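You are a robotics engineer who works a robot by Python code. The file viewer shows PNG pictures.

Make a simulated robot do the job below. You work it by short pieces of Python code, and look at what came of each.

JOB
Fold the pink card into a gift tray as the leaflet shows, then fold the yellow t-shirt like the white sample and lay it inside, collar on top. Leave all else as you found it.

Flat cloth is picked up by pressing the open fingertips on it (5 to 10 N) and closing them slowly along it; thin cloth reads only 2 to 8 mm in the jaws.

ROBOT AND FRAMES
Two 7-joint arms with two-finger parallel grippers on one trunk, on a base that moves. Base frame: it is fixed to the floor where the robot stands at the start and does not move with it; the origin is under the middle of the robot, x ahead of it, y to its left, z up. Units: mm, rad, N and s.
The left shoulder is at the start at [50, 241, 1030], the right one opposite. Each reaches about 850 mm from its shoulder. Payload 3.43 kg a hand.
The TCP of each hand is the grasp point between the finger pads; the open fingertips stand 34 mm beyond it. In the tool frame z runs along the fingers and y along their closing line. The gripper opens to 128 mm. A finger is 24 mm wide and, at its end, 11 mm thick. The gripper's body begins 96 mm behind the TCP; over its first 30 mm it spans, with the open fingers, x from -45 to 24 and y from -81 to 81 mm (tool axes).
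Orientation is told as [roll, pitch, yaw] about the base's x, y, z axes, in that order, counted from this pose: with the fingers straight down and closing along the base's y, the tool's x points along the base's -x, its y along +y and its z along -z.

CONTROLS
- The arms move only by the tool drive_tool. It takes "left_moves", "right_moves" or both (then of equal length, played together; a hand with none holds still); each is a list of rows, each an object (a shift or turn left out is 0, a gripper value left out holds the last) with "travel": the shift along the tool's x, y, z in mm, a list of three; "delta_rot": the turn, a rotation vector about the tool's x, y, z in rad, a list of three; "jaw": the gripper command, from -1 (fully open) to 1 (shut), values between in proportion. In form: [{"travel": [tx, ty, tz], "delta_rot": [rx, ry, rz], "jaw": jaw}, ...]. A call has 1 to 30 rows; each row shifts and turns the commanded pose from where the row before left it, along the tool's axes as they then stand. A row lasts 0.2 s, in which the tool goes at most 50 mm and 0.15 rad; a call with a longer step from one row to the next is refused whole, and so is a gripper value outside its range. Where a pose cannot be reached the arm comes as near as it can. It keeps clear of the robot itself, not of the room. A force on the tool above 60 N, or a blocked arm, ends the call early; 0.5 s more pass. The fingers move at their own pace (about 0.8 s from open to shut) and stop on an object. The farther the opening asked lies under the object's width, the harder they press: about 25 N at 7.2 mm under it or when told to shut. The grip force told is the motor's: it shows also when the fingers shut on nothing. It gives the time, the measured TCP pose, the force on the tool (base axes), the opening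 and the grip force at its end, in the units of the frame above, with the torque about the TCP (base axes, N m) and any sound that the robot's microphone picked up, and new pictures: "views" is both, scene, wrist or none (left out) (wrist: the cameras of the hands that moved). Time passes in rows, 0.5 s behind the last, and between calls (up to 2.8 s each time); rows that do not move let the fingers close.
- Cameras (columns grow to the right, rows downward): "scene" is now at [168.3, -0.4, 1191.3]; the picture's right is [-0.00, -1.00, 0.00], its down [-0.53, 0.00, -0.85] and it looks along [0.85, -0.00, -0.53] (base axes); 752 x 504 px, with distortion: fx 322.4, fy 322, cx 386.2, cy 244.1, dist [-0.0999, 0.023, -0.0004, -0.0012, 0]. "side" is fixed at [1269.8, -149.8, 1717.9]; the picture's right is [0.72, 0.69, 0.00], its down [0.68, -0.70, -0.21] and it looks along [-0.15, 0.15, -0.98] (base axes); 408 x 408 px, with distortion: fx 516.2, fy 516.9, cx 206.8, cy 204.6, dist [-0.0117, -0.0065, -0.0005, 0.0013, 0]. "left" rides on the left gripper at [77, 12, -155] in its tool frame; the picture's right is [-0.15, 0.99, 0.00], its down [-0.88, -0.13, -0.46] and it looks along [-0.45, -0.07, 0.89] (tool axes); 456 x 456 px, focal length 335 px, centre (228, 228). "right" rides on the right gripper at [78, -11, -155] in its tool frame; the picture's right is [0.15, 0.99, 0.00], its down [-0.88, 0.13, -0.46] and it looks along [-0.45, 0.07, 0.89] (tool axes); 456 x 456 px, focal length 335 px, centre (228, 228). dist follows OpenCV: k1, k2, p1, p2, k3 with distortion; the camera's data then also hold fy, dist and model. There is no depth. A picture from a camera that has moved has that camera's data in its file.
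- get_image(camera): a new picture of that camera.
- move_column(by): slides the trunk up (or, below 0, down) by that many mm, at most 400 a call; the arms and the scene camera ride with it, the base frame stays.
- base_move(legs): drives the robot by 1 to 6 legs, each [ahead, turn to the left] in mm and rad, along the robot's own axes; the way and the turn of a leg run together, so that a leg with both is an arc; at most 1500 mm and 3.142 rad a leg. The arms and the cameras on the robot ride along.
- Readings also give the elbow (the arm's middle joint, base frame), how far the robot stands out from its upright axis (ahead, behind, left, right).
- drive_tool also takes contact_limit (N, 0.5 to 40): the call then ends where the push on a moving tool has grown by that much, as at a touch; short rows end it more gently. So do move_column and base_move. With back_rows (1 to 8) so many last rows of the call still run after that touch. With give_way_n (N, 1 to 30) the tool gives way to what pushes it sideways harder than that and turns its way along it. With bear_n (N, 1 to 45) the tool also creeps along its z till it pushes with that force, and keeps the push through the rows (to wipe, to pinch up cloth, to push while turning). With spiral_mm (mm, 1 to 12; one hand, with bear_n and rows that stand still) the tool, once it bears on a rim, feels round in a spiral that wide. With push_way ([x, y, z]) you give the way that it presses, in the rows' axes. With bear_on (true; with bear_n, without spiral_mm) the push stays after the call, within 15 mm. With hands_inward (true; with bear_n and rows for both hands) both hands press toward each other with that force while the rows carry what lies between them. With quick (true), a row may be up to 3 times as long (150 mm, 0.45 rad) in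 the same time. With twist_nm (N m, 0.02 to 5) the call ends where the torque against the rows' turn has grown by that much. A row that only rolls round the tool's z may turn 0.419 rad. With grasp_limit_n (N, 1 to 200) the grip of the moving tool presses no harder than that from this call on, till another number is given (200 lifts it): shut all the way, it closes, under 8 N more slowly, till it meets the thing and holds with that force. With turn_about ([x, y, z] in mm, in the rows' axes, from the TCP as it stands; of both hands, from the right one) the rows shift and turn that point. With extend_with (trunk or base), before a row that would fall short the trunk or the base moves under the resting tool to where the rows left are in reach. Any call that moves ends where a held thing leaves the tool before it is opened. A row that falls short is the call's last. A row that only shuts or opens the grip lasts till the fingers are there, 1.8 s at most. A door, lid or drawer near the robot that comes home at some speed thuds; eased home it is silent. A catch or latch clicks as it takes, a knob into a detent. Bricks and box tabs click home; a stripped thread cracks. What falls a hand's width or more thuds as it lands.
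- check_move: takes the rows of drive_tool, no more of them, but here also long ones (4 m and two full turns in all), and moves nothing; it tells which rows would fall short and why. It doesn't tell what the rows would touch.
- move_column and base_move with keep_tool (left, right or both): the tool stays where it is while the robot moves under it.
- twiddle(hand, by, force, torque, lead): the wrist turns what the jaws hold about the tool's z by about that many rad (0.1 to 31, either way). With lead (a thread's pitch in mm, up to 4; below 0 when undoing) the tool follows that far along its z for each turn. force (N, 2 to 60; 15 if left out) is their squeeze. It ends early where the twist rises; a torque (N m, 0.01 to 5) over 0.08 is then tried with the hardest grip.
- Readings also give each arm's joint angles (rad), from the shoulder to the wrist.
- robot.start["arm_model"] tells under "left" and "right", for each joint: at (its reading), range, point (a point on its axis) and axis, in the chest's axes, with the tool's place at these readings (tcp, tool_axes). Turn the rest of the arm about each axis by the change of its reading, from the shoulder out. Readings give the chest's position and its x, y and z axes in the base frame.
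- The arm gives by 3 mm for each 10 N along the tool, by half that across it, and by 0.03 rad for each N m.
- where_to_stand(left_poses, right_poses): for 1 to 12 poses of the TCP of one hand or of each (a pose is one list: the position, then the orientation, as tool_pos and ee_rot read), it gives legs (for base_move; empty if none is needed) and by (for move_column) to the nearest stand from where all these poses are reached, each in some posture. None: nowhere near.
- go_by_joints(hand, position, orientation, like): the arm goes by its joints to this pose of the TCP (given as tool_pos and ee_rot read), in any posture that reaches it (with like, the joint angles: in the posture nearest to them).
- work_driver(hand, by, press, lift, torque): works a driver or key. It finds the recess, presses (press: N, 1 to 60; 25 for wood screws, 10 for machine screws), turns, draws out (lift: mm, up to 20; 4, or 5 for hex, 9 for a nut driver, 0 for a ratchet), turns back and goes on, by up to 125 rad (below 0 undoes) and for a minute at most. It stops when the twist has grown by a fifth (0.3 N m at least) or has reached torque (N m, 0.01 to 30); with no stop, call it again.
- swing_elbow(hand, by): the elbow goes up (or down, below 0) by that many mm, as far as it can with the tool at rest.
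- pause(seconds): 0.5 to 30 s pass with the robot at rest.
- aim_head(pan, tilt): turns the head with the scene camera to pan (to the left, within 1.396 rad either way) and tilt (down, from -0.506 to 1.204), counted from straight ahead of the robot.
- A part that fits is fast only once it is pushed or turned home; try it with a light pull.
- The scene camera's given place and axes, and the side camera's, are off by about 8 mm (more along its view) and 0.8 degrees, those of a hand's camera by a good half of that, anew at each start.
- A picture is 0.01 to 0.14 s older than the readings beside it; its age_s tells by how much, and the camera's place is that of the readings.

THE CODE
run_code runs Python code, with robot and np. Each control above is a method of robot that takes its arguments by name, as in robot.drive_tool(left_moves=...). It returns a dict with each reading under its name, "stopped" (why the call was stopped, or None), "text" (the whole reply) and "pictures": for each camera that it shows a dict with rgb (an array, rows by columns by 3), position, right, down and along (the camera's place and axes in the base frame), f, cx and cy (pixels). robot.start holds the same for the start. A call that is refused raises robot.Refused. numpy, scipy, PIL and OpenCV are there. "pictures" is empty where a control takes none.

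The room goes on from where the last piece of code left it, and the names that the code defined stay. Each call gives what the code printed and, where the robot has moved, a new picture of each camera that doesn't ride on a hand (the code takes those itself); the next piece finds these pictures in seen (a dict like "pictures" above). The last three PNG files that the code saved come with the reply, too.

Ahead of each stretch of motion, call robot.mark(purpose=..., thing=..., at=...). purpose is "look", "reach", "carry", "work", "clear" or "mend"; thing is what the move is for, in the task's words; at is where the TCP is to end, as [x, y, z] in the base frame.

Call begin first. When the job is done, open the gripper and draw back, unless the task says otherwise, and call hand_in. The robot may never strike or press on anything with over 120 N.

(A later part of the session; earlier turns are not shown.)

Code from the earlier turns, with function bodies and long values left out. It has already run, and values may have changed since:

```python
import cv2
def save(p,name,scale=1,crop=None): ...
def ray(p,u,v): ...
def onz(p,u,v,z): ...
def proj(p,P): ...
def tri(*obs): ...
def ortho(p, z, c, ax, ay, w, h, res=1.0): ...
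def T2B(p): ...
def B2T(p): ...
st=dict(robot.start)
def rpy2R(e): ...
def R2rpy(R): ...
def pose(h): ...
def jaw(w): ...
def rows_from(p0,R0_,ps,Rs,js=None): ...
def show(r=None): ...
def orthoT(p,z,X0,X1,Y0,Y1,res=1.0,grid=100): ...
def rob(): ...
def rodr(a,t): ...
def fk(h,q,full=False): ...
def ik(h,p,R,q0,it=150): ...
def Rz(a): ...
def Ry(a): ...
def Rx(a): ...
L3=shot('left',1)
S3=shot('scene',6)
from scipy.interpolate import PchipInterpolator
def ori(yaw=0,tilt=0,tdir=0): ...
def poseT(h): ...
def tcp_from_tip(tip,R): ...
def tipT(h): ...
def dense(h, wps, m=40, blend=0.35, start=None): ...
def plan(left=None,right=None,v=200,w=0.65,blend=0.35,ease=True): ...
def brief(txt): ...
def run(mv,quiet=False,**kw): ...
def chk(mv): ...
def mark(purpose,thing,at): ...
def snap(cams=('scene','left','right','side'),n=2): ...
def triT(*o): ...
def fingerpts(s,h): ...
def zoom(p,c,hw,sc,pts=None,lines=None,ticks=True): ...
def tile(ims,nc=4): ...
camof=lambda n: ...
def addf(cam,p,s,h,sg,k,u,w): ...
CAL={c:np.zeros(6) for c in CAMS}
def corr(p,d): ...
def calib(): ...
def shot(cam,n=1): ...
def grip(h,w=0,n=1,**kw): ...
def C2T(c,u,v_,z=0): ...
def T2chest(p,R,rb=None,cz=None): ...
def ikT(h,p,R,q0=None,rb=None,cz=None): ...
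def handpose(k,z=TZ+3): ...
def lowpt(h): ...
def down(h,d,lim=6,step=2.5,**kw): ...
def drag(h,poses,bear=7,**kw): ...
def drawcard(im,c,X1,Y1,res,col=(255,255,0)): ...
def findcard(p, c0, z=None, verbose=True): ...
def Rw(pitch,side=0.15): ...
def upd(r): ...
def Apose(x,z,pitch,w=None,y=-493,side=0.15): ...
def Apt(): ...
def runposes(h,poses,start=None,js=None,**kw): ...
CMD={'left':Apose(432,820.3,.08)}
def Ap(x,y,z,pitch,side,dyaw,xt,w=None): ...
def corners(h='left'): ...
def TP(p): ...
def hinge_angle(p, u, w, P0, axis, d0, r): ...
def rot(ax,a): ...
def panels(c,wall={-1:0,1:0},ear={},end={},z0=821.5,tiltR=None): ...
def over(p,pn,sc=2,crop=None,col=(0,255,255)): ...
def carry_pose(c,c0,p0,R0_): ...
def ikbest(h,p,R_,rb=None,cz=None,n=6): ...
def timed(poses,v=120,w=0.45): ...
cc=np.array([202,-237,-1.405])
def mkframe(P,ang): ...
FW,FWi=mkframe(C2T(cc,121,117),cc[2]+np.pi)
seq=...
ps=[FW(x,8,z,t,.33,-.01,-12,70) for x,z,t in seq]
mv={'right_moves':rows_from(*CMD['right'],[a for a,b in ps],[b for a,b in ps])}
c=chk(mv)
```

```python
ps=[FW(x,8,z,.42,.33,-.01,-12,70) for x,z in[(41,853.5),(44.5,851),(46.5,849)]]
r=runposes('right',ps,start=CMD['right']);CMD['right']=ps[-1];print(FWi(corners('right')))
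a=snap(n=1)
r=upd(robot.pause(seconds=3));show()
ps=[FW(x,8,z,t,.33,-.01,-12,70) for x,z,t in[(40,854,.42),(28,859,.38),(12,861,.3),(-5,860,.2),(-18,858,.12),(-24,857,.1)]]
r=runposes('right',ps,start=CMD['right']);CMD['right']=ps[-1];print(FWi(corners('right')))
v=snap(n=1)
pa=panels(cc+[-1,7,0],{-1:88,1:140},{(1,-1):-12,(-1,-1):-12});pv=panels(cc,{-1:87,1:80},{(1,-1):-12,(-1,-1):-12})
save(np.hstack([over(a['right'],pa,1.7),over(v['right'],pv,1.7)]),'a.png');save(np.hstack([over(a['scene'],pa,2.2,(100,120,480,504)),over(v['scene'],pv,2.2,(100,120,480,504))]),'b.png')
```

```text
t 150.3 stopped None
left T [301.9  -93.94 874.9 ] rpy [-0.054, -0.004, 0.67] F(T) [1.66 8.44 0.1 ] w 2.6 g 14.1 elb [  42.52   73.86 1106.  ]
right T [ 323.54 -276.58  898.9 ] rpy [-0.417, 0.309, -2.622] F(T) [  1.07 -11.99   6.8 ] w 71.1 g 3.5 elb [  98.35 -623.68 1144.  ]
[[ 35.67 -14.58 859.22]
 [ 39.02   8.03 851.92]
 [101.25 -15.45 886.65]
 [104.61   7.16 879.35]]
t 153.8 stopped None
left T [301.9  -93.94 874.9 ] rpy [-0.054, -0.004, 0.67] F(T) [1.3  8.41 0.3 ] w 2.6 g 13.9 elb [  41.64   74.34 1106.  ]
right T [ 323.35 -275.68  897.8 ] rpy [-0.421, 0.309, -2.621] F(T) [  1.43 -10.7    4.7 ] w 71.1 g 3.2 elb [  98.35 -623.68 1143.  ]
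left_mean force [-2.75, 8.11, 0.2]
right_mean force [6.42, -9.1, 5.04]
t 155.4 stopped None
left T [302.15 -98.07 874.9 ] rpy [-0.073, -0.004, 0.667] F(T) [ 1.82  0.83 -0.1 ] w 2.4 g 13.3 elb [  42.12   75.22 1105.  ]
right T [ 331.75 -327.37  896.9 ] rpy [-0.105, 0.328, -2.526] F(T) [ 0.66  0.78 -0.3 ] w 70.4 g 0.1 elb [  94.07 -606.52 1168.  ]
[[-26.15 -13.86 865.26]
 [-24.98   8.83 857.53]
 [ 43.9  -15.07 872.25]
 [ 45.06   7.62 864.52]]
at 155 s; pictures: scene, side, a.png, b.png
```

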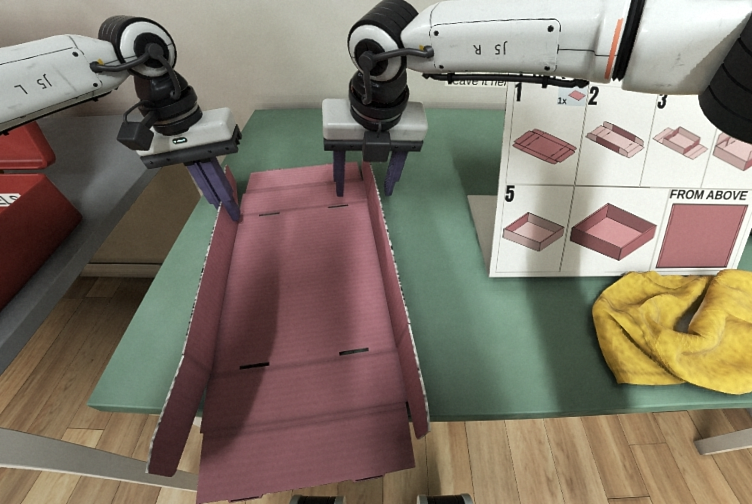

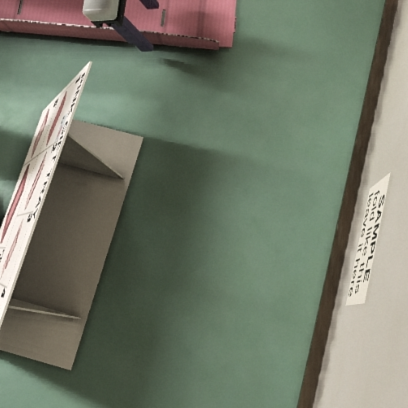

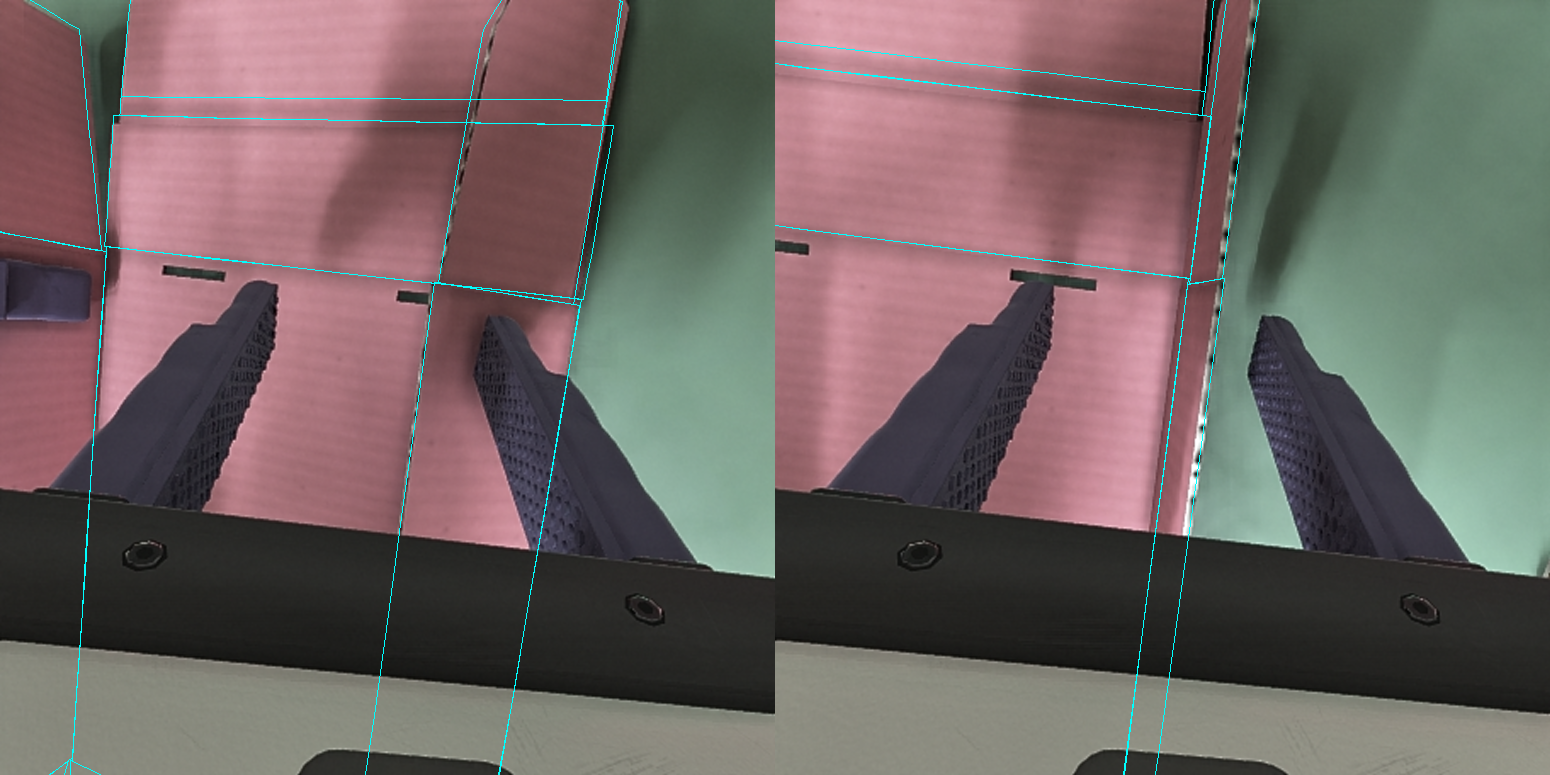

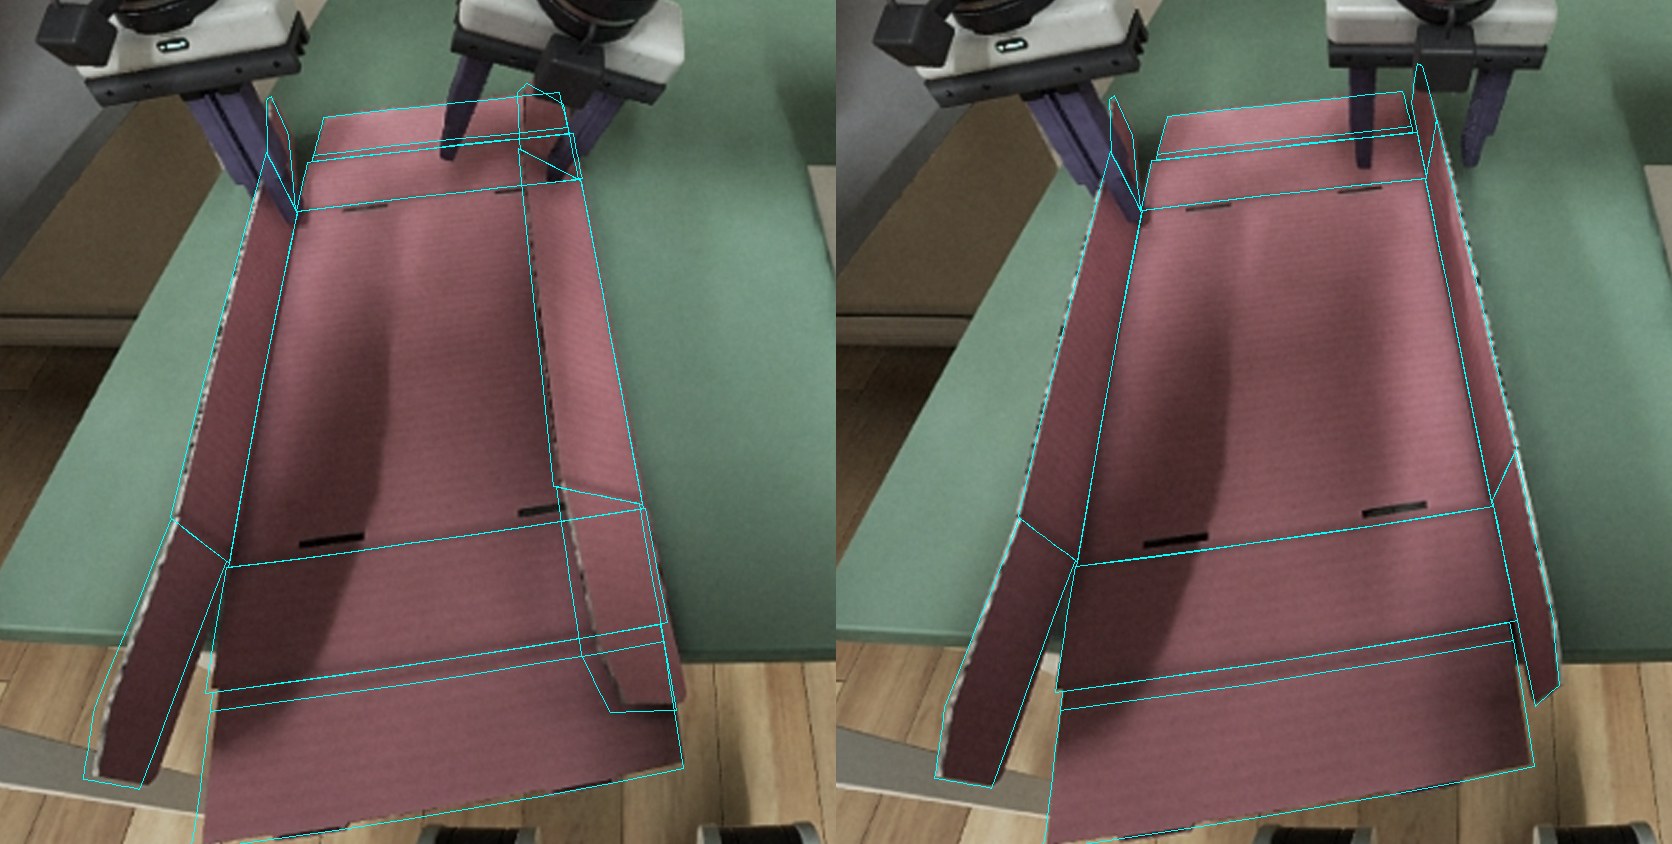

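```python
S3c=corr(S3,CAL['scene']);Sn=v['scene']
print('suitcase far right top',triT((S3c,83,221),(Sn,47,175)),' bottom',triT((S3c,109,255),(Sn,83,217)))
print('grey table far corner',triT((S3c,207,145),(Sn,200,113)))
L3c=corr(L3,CAL['left'])
for z in(900,950,1000):print(z,B2T(onz(L3c,605/1.5,100/1.5,z)),B2T(onz(S3c,83,221,z)),B2T(onz(Sn,47,175,z)))
for z in(820,850):print(z,B2T(onz(L3c,520/1.5,100/1.5,z)),B2T(onz(S3c,0,440,z)))
key=np.array([[202,-237,-1.405],[232,-212,-1.15],[232,-198,-0.8],[205,-198,-0.45],[168,-212,-0.15]])
Fk=PchipInterpolator(np.arange(5),key)
pL,RL=poseT('left')
for t in np.arange(0,4.1,0.5):
    k=Fk(t);pn=panels(k,{-1:86,1:80},{(1,-1):-12,(-1,-1):-12});allp=np.vstack(list(pn.values()))
    foot2=min(-max(cv2.pointPolygonTest(cv2.convexHull(P[:,:2].astype(np.float32)),(float(x),-516.),True) for x in range(189,383,8)) for P in pn.values())
    print(t,k,'foot %.0f'%foot2,'minX %.0f maxY %.0f'%(allp[:,0].min(),allp[:,1].max()),carry_pose(k,cc,pL,RL)[0])
cn=Fk(4)
Rh=ori(cn[2]+np.pi/2);ph=C2T(cn,-55,0,823+34)
print(ikbest('right',ph,Rh),ikT('right',ph,Rh,np.array(st['right_joint angles'])+[0,0,0,0,0,0,1.8]))
```

```text
suitcase far right top (array([325.54, 205.85, 919.08]), [1.6, 1.6])  bottom (array([324.87, 213.44, 821.44]), [0.9, 0.9])
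grey table far corner (array([790.33, 182.95, 798.62]), [6.1, 6.1])
900 [ 58.24 220.08 900.  ] [346.17 232.33 900.  ] [351.96 244.4  900.  ]
950 [ 53.49 197.53 950.  ] [294.71 159.26 950.  ] [280.38 147.33 950.  ]
1000 [  48.74  174.98 1000.  ] [ 243.26   86.19 1000.  ] [ 208.81   50.26 1000.  ]
820 [ 54.78 175.35 820.  ] [-16.54 173.03 820.  ]
850 [ 52.55 166.32 850.  ] [-20.29 139.92 850.  ]
0.0 [ 202.   -237.     -1.41] foot 145 minX -91 maxY -55 [302.15 -98.07 874.9 ]
0.5 [ 222.62 -222.93   -1.29] foot 144 minX -76 maxY -16 [305.94 -73.3  874.9 ]
1.0 [ 232.   -212.     -1.15] foot 132 minX -67 maxY 21 [293.87 -52.3  874.9 ]
1.5 [ 232.   -202.76   -0.98] foot 109 minX -61 maxY 55 [266.27 -34.96 874.9 ]
2.0 [ 232.  -198.    -0.8] foot 73 minX -47 maxY 79 [235.36 -26.77 874.9 ]
2.5 [ 222.4  -198.     -0.62] foot 41 minX -40 maxY 93 [195.32 -28.89 874.9 ]
3.0 [ 205.   -198.     -0.45] foot 19 minX -33 maxY 101 [149.44 -36.   874.9 ]
3.5 [ 187.85 -202.38   -0.29] foot 15 minX -21 maxY 96 [107.79 -50.98 874.9 ]
4.0 [ 168.   -212.     -0.15] foot 12 minX -11 maxY 80 [ 67.04 -73.66 874.9 ]
(array([ 2.19, -0.25, -2.26,  1.42, -0.69,  1.01,  2.89]), np.float64(0.0), np.float64(0.0)) (array([ 2.11, -0.19, -2.15,  1.42, -0.85,  1.08,  2.98]), np.float64(0.004631299381916276), np.float64(1.1474465047846429e-05))
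at 155 s; pictures: none, as the robot has not moved
```

```python
def run2(lp,rp,ls=None,rs=None,lj=None,rj=None,check=True,**kw):
    n=max(len(lp),len(rp));lp=list(lp)+[lp[-1]]*(n-len(lp));rp=list(rp)+[rp[-1]]*(n-len(rp))
    pad=lambda j:None if j is None else list(j)+[None]*(n-len(j))
    mv={'left_moves':rows_from(*(ls or poseT('left')),[a for a,b in lp],[b for a,b in lp],pad(lj)),'right_moves':rows_from(*(rs or poseT('right')),[a for a,b in rp],[b for a,b in rp],pad(rj))}
    if check:
        c=chk(mv)
        if 'every row' not in c['text']: return None
    r=run(mv,**kw);CMD['left']=lp[-1];CMD['right']=rp[-1];return r
def path(h,wps,v=180,w=0.6,blend=0.35,start=None):
    s,Q,RR,W=dense(h,wps,blend=blend,start=start);return timed(list(zip(Q,RR.as_matrix())),v,w)
pL,RL=poseT('left');pR,RR_=poseT('right')
Rh=ori(cn[2]+np.pi);ph=C2T(cn,-70,0,823+34)
rp=path('right',[(pR+[-3,-3,75],None),([230,-350,985],ori(-2.9,0.1,0.3)),(ph+[0,-10,110],Rh)],v=120,w=0.4)
lp=[(pL,RL)]*3+timed([carry_pose(Fk(t),cc,pL,RL) for t in np.linspace(0,4,81)],v=110,w=0.42)
mark('carry','pink card',lp[-1][0])
r=run2(lp,rp,rj=[None]*4+[jaw(110)])
if r:
    cc=cn.copy();v=snap();pv=panels(cc,{-1:86,1:80},{(1,-1):-12,(-1,-1):-12})
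    save(over(v['scene'],pv,2.5,(0,80,600,504)),'a.png');save(np.hstack([over(v['left'],pv,1.7),over(v['right'],pv,1.7)]),'b.png')
```

```text
20 rows: every row is in reach
t 159.7 stopped None
left T [ 67.29 -72.87 876.4 ] rpy [-0.068, -0.005, 1.922] F(T) [-0.3   0.28 -1.2 ] w 2.4 g 14.0 elb [-108.7   182.89 1097.  ]
right T [ 157.25 -291.89  966.3 ] rpy [0.005, 0.0, -2.784] F(T) [-0.84 -0.91 -0.3 ] w 110.2 g 0.0 elb [  65.71 -575.02 1234.  ]
at 160 s; pictures: scene, side, a.png, b.png
```

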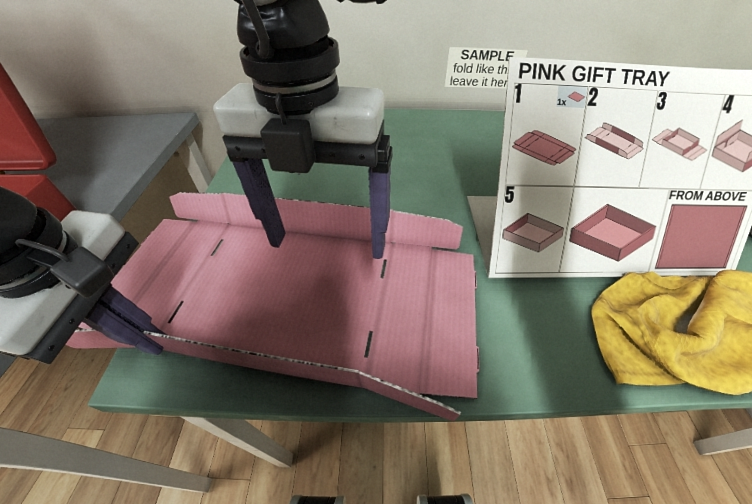

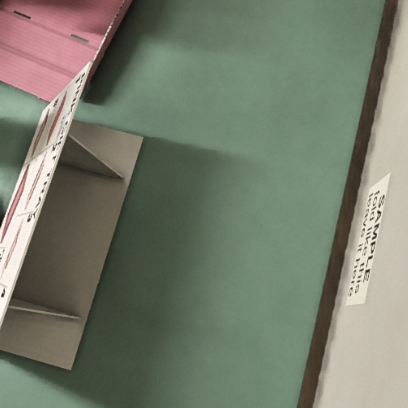

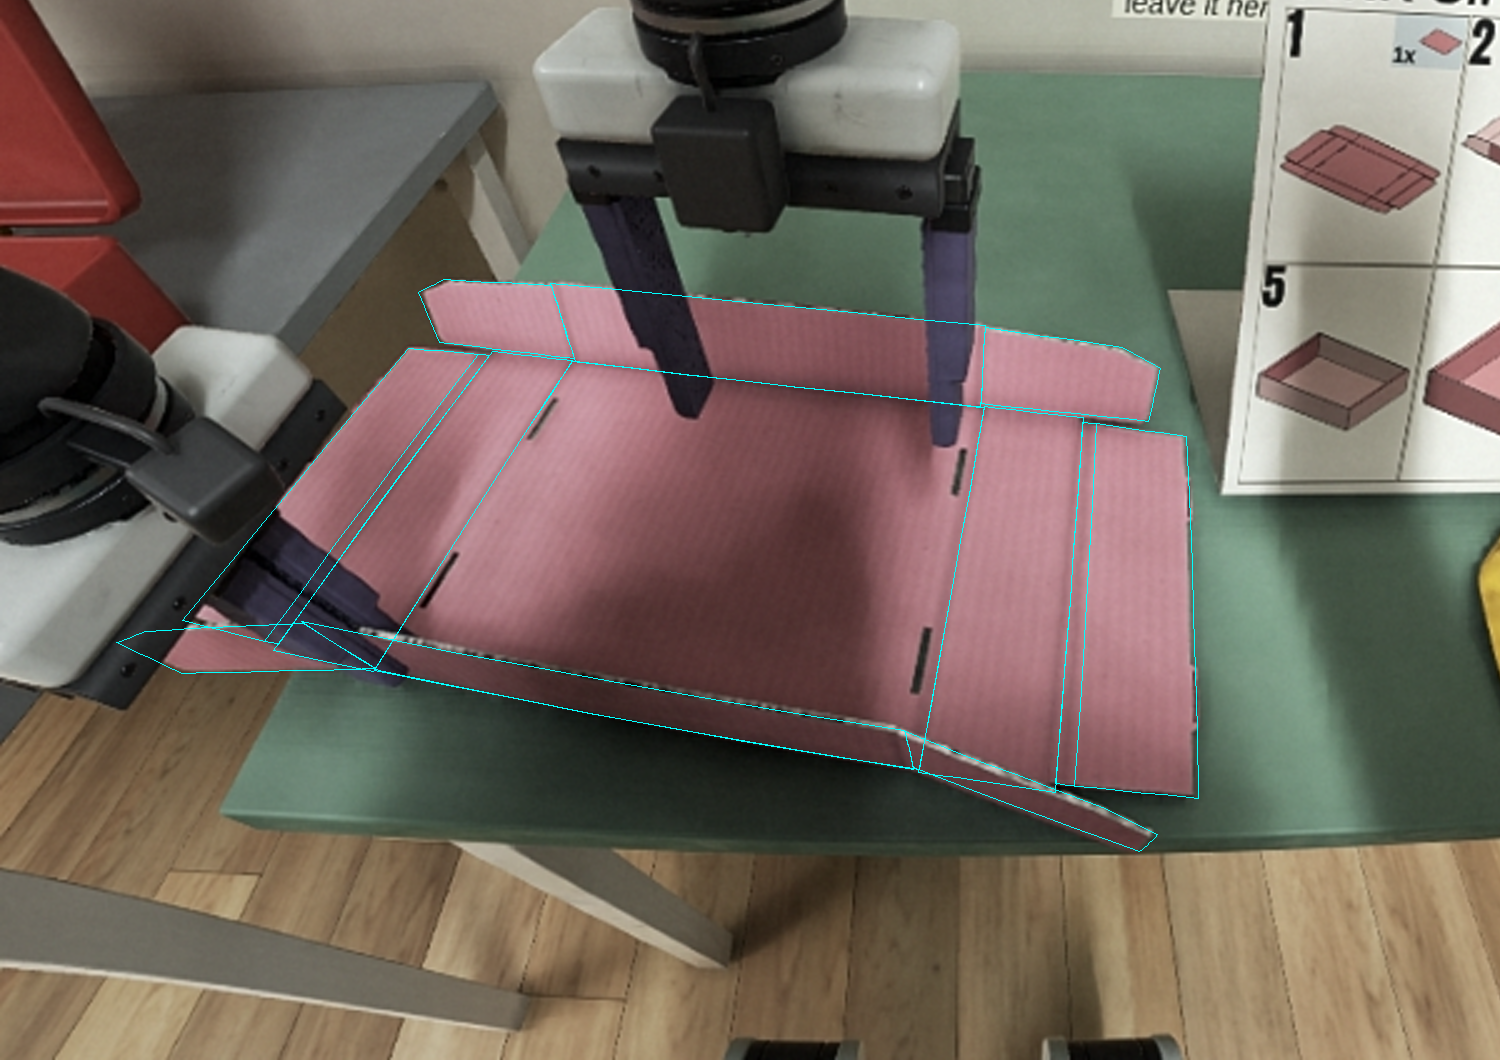

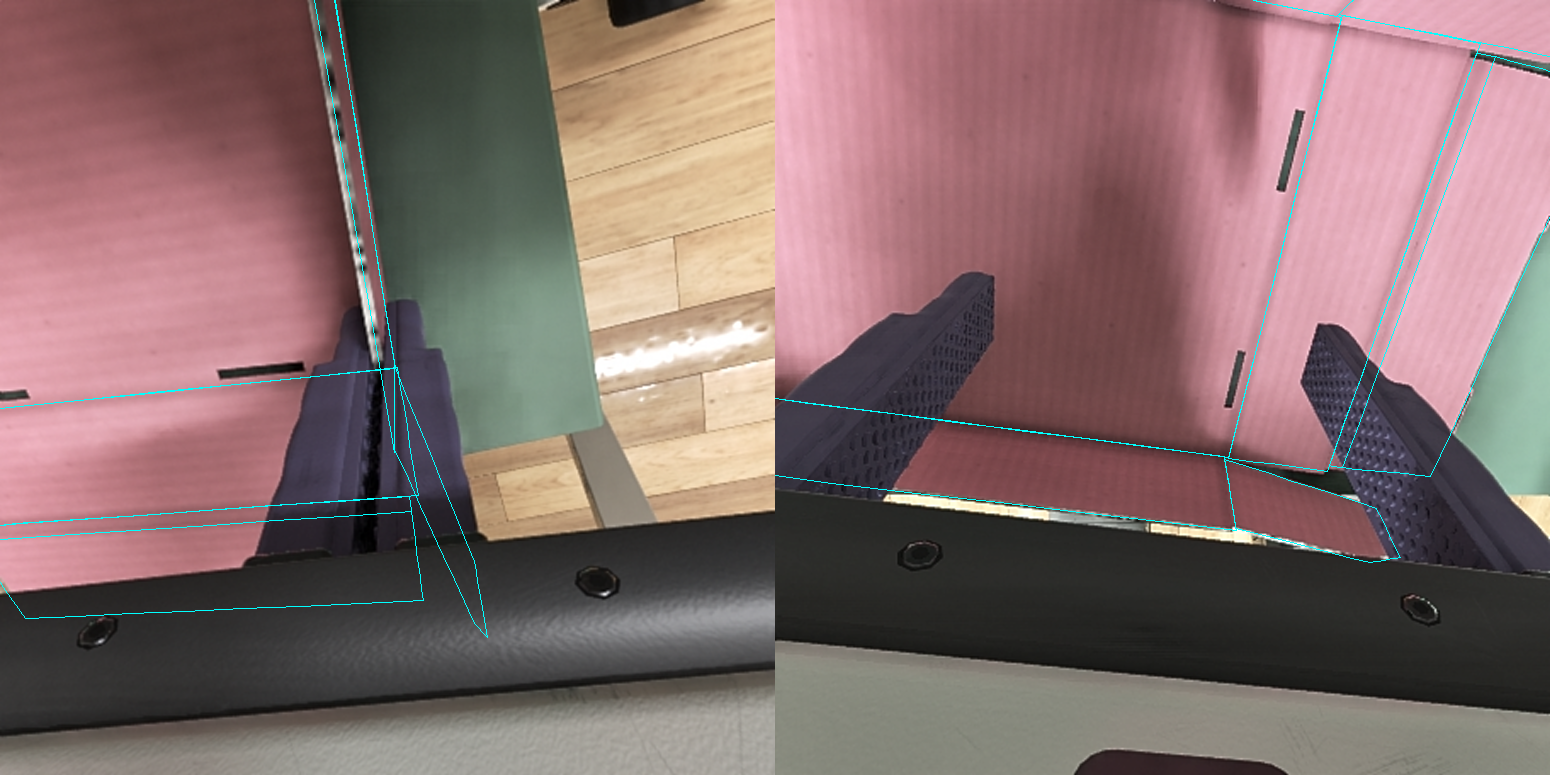

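```python
def Cdir(c,u,v_,z=0): return C2T([0,0,c[2]],u,v_,z)
def earpose(c,su,sv,a,R_,r=80,z=848,lean=2,extra=0):
    a=np.radians(a);d=np.array([su*np.cos(a),-sv*np.sin(a)]);n=np.array([su*np.sin(a),sv*np.cos(a)])
    nT=Cdir(c,*n);sup=12*abs(nT@R_[:,0])+12*abs(nT@R_[:,1])
    q=np.array([144*su,(117+lean)*sv])+r*d+(sup+1.5+extra)*n
    return tcp_from_tip(C2T(c,q[0],q[1],z),R_),R_
RE=ori(cc[2]+np.pi/2,0.3,cc[2]-np.pi/2)
mark('reach','pink card, base and near left ear',ph)
rp=path('right',[(ph+[0,0,30],Rh),(ph+[0,0,4],Rh)],v=110)+[(ph+[0,0,1],Rh),(ph+[0,0,-1.5],Rh),(ph+[0,0,-3.5],Rh)]
r=runposes('right',rp);CMD['right']=rp[-1];print(lowpt('right')[[0,7]])
pL,RL=poseT('left')
e0=earpose(cc,1,-1,-24,RE,extra=3)
r=grip('left',22,quiet=True)
lp=path('left',[(pL+[0,8,62],None),(e0[0]+[0,0,55],RE),e0],v=130)
mv={'left_moves':rows_from(pL,RL,[a for a,b in lp],[b for a,b in lp],[None]*4+[jaw(0)]+[None]*(len(lp)-5))};c=chk(mv)
arc=[earpose(cc,1,-1,a,RE) for a in list(range(-15,150,12))+[153,156]]
chk({'left_moves':rows_from(pL,RL,[a for a,b in lp+arc],[b for a,b in lp+arc])})
v=snap();pv=panels(cc,{-1:86,1:80},{(1,-1):-12,(-1,-1):-12});save(np.hstack([over(v['left'],pv,1.7),over(v['right'],pv,1.7)]),'b.png')
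```

```text
t 161.9 stopped None
left T [ 67.34 -72.78 875.6 ] rpy [-0.068, -0.009, 1.92] F(T) [ 0.89  1.   -1.4 ] w 2.4 g 13.9 elb [-107.82  182.41 1097.  ]
right T [ 157.54 -280.54  857.3 ] rpy [-0.004, 0.0, -2.791] F(T) [-2.37 -1.21 10.4 ] w 110.2 g 0.0 elb [  86.49 -557.9  1185.  ]
[[ 135.79 -343.96  823.04]
 [ 179.33 -216.85  823.56]]
10 rows: every row is in reach
26 rows: every row is in reach
at 163 s; pictures: scene, side, b.png
```

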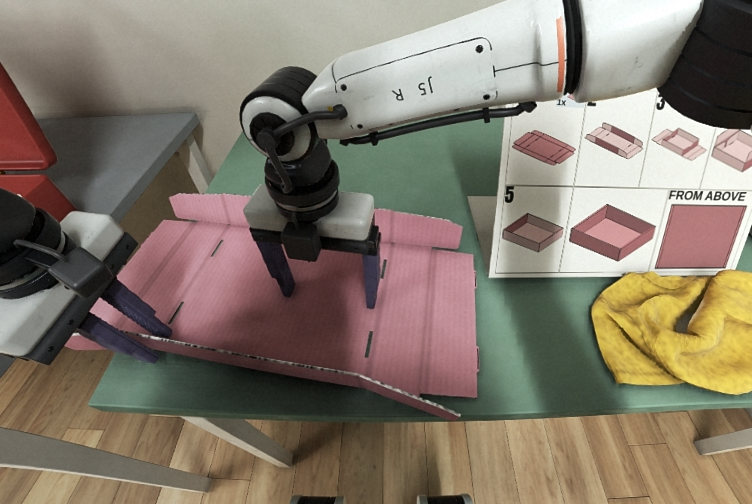

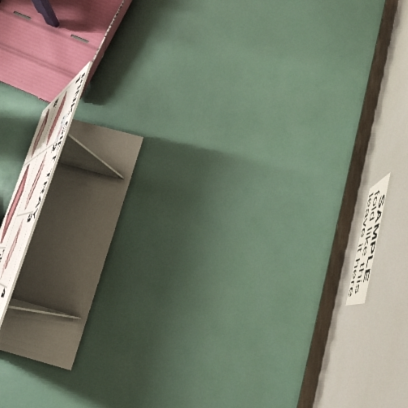

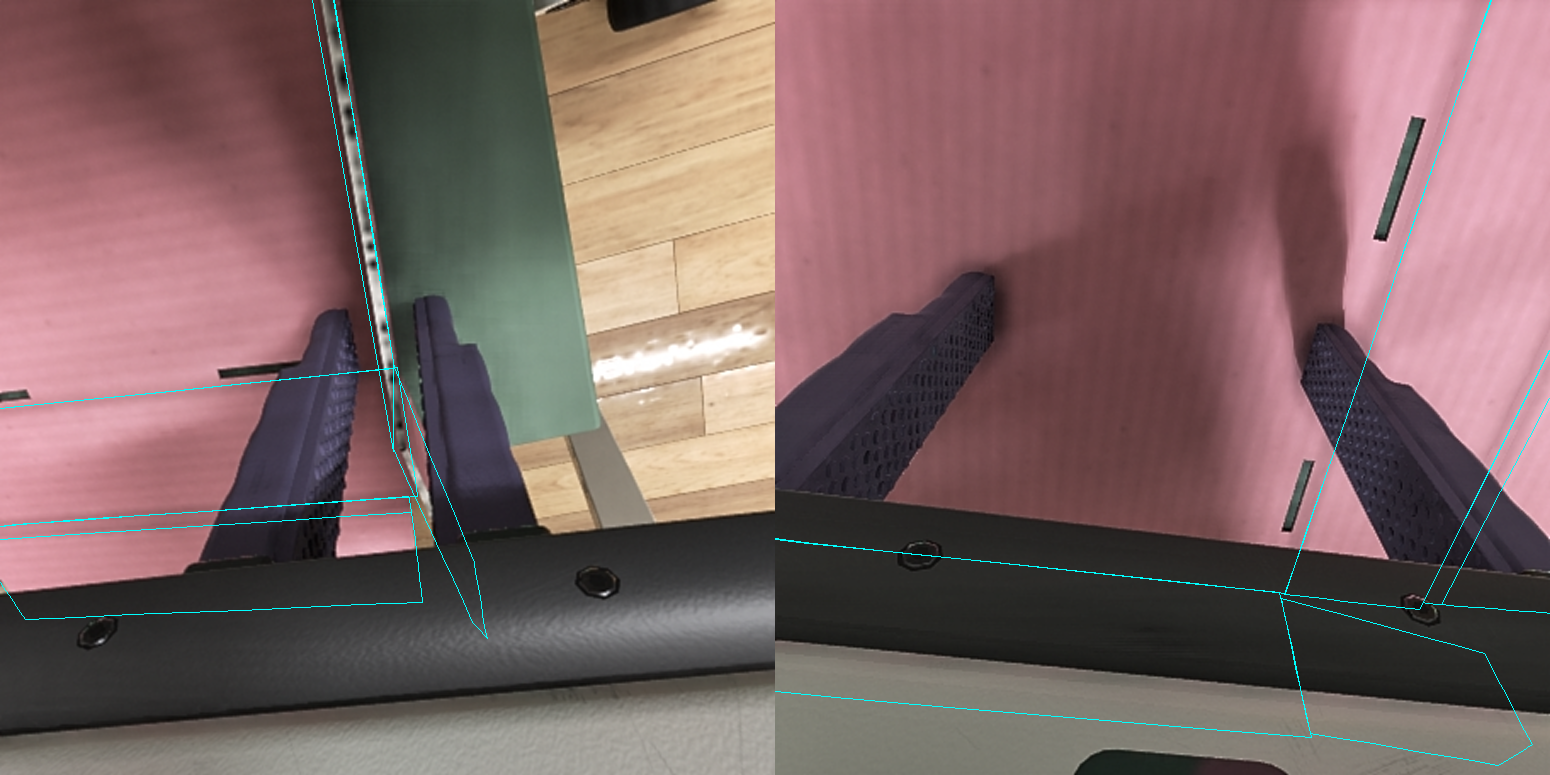

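```python
hold=(ph+[0,0,-5.5],Rh)
r=run2(lp,[hold],rs=CMD['right'],lj=[None]*4+[jaw(0)],check=False,quiet=True)
mark('work','pink card, near left ear',arc[-1][0])
r=runposes('left',arc,start=CMD['left']);CMD['left']=arc[-1]
v=snap(n=1);pv=panels(cc,{-1:83,1:80},{(1,-1):152,(-1,-1):-12})
save(over(v['scene'],pv,3,(0,130,480,450)),'a.png');save(over(v['left'],pv,2),'b.png')
```

```text
t 169.2 stopped None
left T [ 111.54 -115.11  880.7 ] rpy [0.0, 0.293, 1.922] F(T) [0.65 0.56 0.1 ] w 0.0 g 10.8 elb [ -82.7   172.07 1104.  ]
right T [ 157.59 -280.45  857.  ] rpy [0.0, 0.002, -2.791] F(T) [-2.23 -0.95 14.2 ] w 110.2 g 0.0 elb [  85.21 -556.06 1188.  ]
at 169 s; pictures: scene, side, a.png, b.png
```

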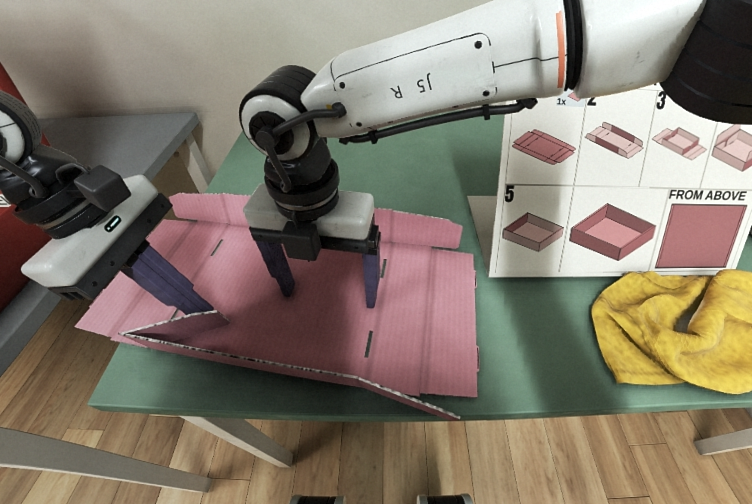

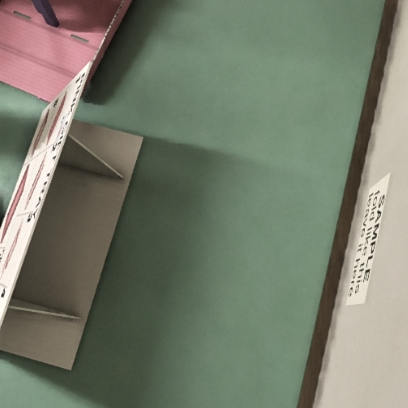

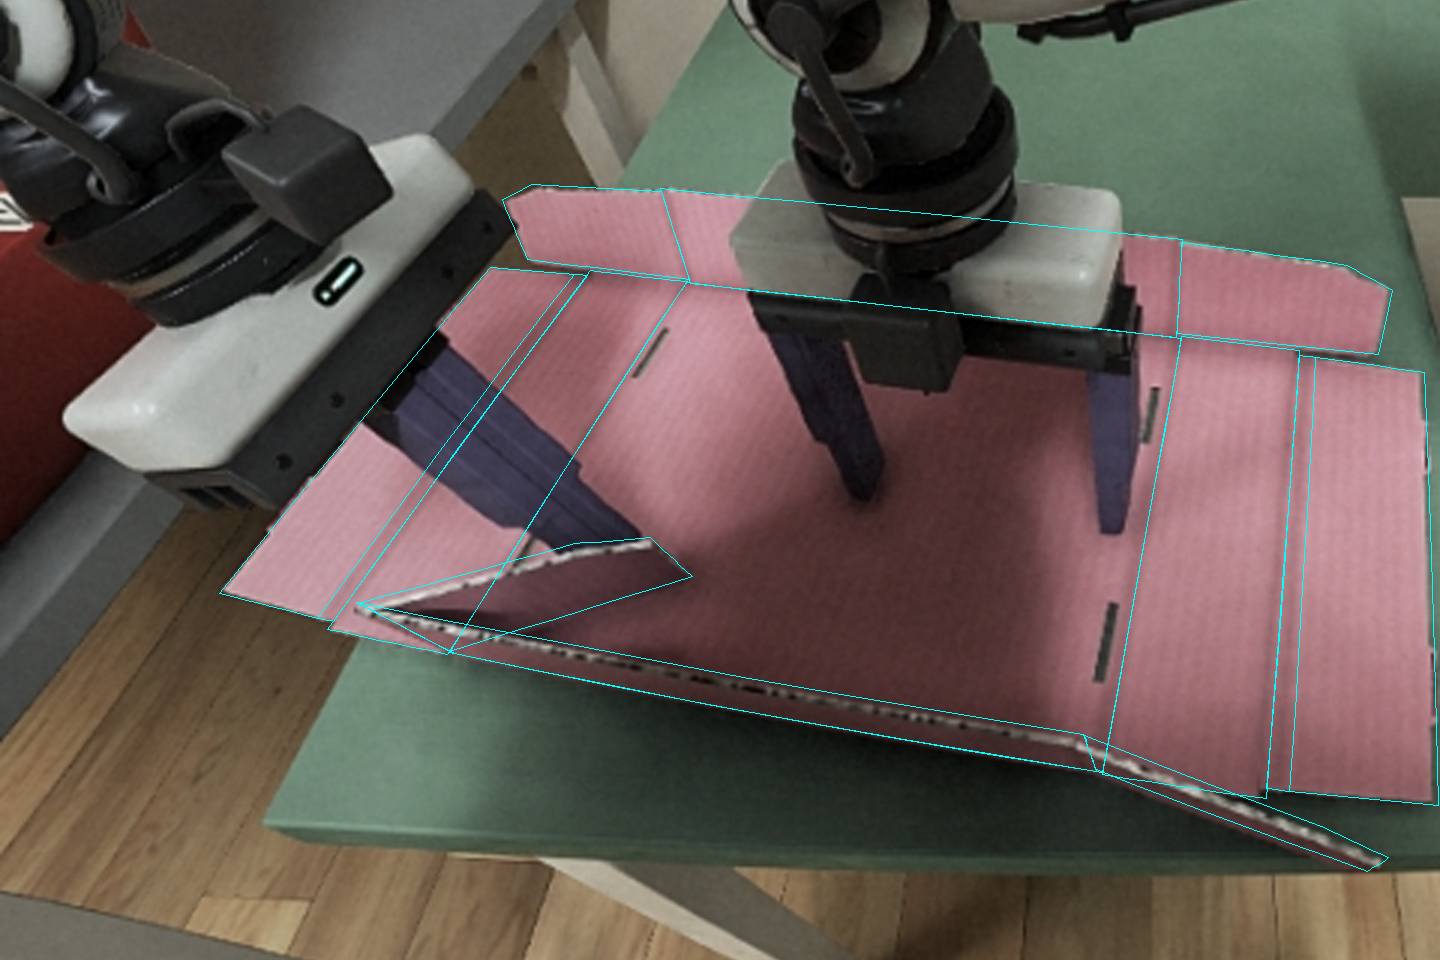

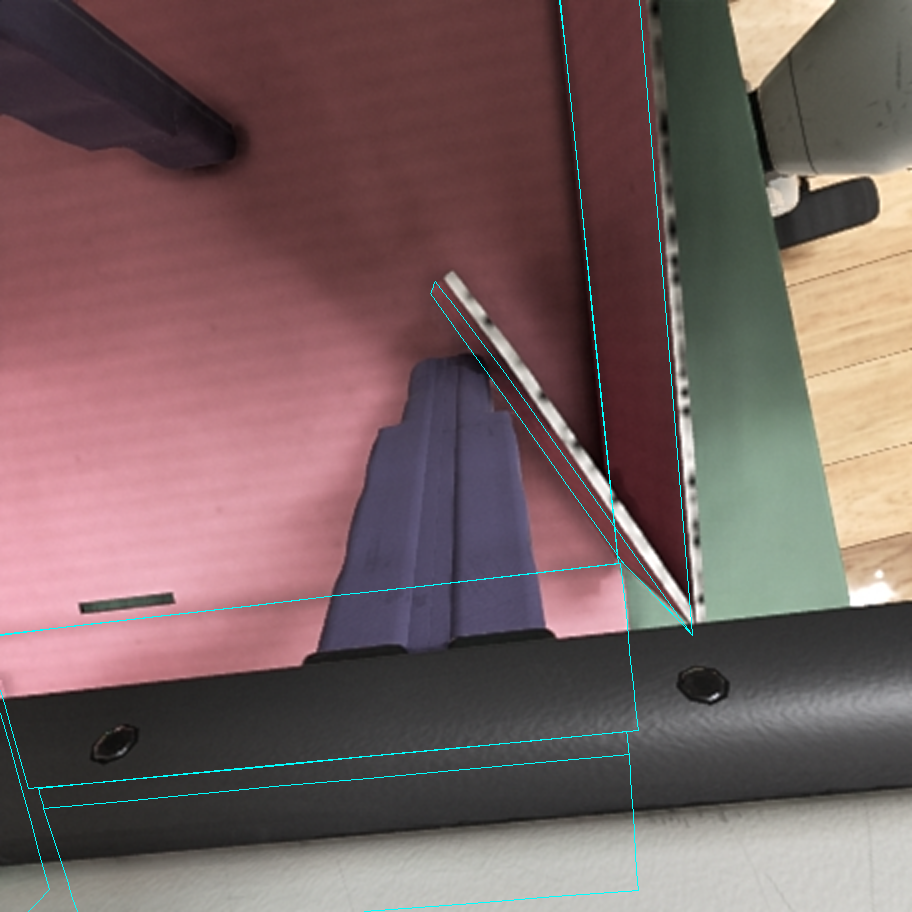

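```python
r=upd(robot.pause(seconds=2.0))
back=[earpose(cc,1,-1,a,RE,z=z) for a,z in[(150,848),(135,848),(118,850),(100,854),(84,862)]]
e1=earpose(cc,1,1,-10,RE,extra=6,lean=5,z=852)
lp=back+path('left',[(earpose(cc,1,-1,70,RE,z=900)[0]+Cdir(cc,5,30),RE),(e1[0]+[0,0,58],RE),e1],v=170,start=back[-1])
mark('reach','pink card, far left ear',e1[0])
mv={'left_moves':rows_from(*CMD['left'],[a for a,b in lp],[b for a,b in lp])};c=chk(mv)
if 'every row' in c['text']:
    r=run(mv);CMD['left']=lp[-1]
    v=snap();pv=panels(cc,{-1:84,1:80},{(1,-1):88,(-1,-1):-12})
    save(over(v['scene'],pv,3,(0,130,480,450)),'a.png');save(over(v['left'],pv,2),'b.png')
```

```text
15 rows: every row is in reach
t 174.6 stopped None
left T [357.55  -9.61 883.7 ] rpy [0.003, 0.297, 1.922] F(T) [ 2.38  1.43 -0.5 ] w 0.0 g 11.1 elb [  70.46   31.2  1099.  ]
right T [ 157.59 -280.45  857.  ] rpy [0.0, 0.002, -2.791] F(T) [-2.04 -0.6  13.6 ] w 110.2 g 0.2 elb [  85.21 -556.06 1187.  ]
at 175 s; pictures: scene, side, a.png, b.png
```

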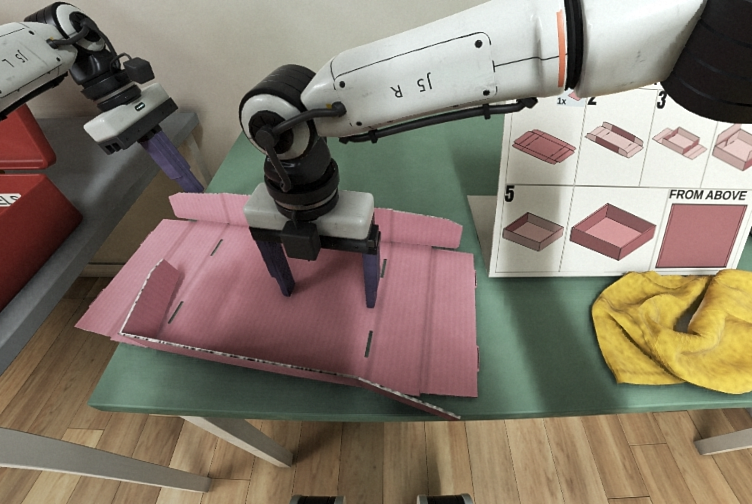

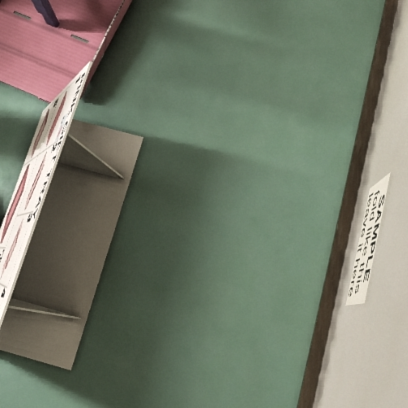

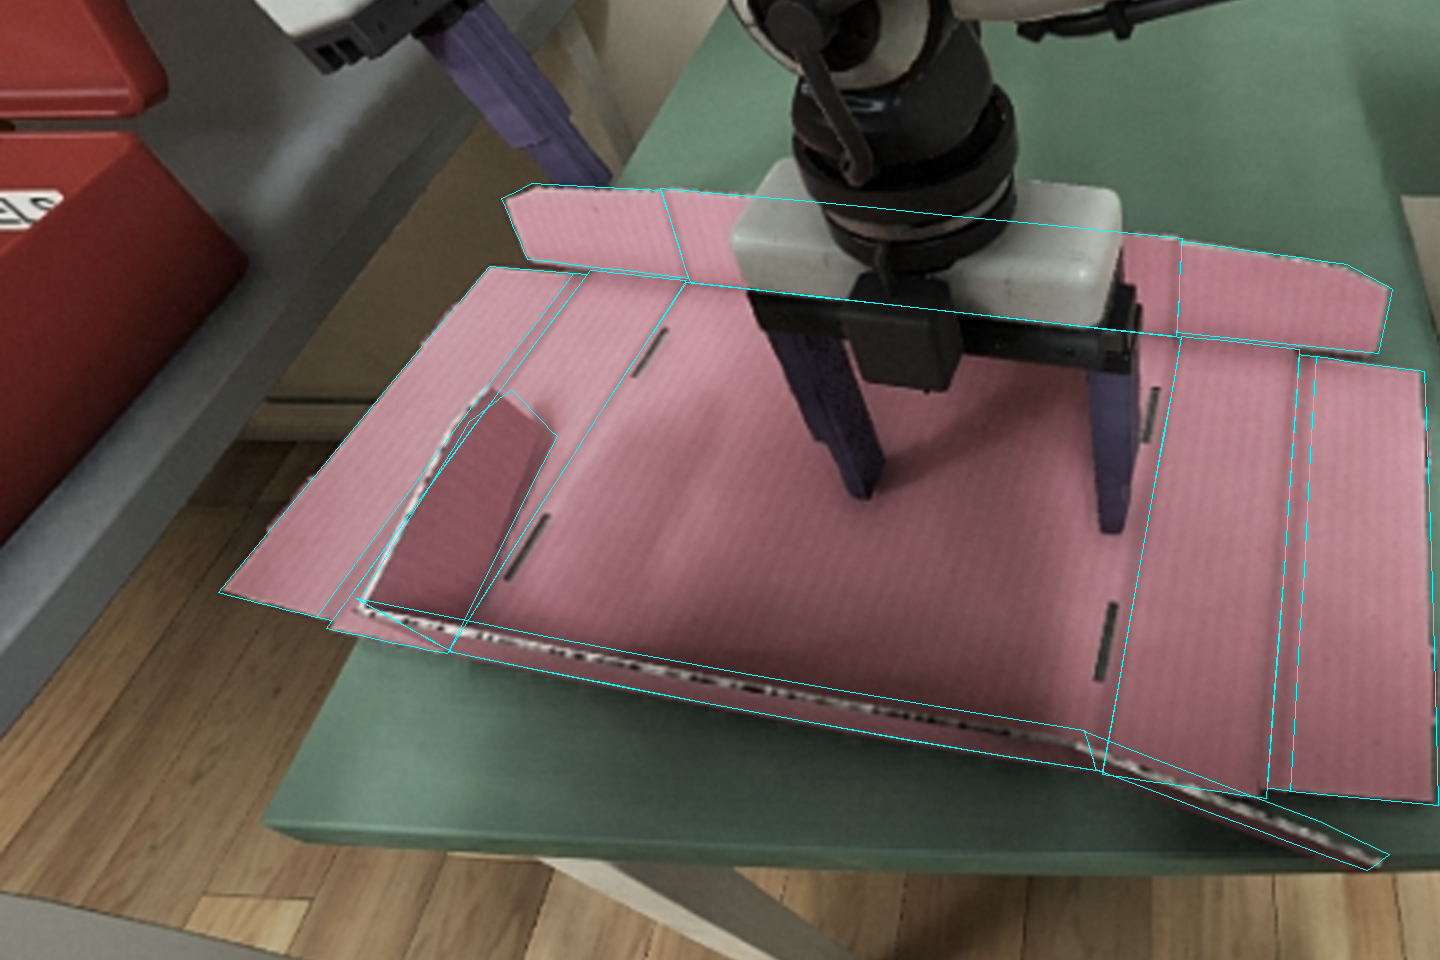

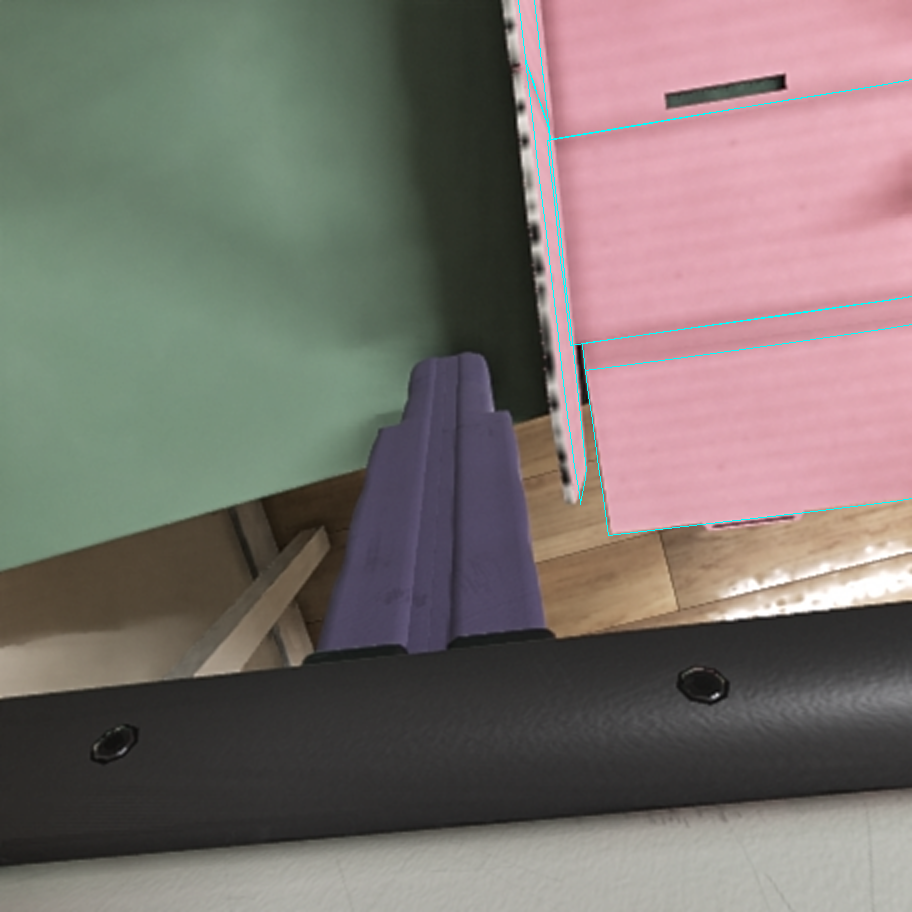

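```python
import inspect
S=snap(['scene','side','left','right'],2)
pn=panels(cc,{-1:81,1:79},{(1,-1):84,(-1,-1):-12})
from PIL import Image
Image.fromarray(over(S['scene'],pn,2)).save('a.png')
Image.fromarray(np.hstack([over(S['left'],pn,1.5),over(S['right'],pn,1.5)])).save('b.png')
Image.fromarray(over(S['side'],pn,2.5)).save('c.png')
show()
```

```text
t 174.6 stopped None
left T [357.55  -9.61 883.7 ] rpy [0.003, 0.297, 1.922] F(T) [ 2.38  1.43 -0.5 ] w 0.0 g 11.1 elb [  70.46   31.2  1099.  ]
right T [ 157.59 -280.45  857.  ] rpy [0.0, 0.002, -2.791] F(T) [-2.04 -0.6  13.6 ] w 110.2 g 0.2 elb [  85.21 -556.06 1187.  ]
at 175 s; pictures: a.png, b.png, c.png
```

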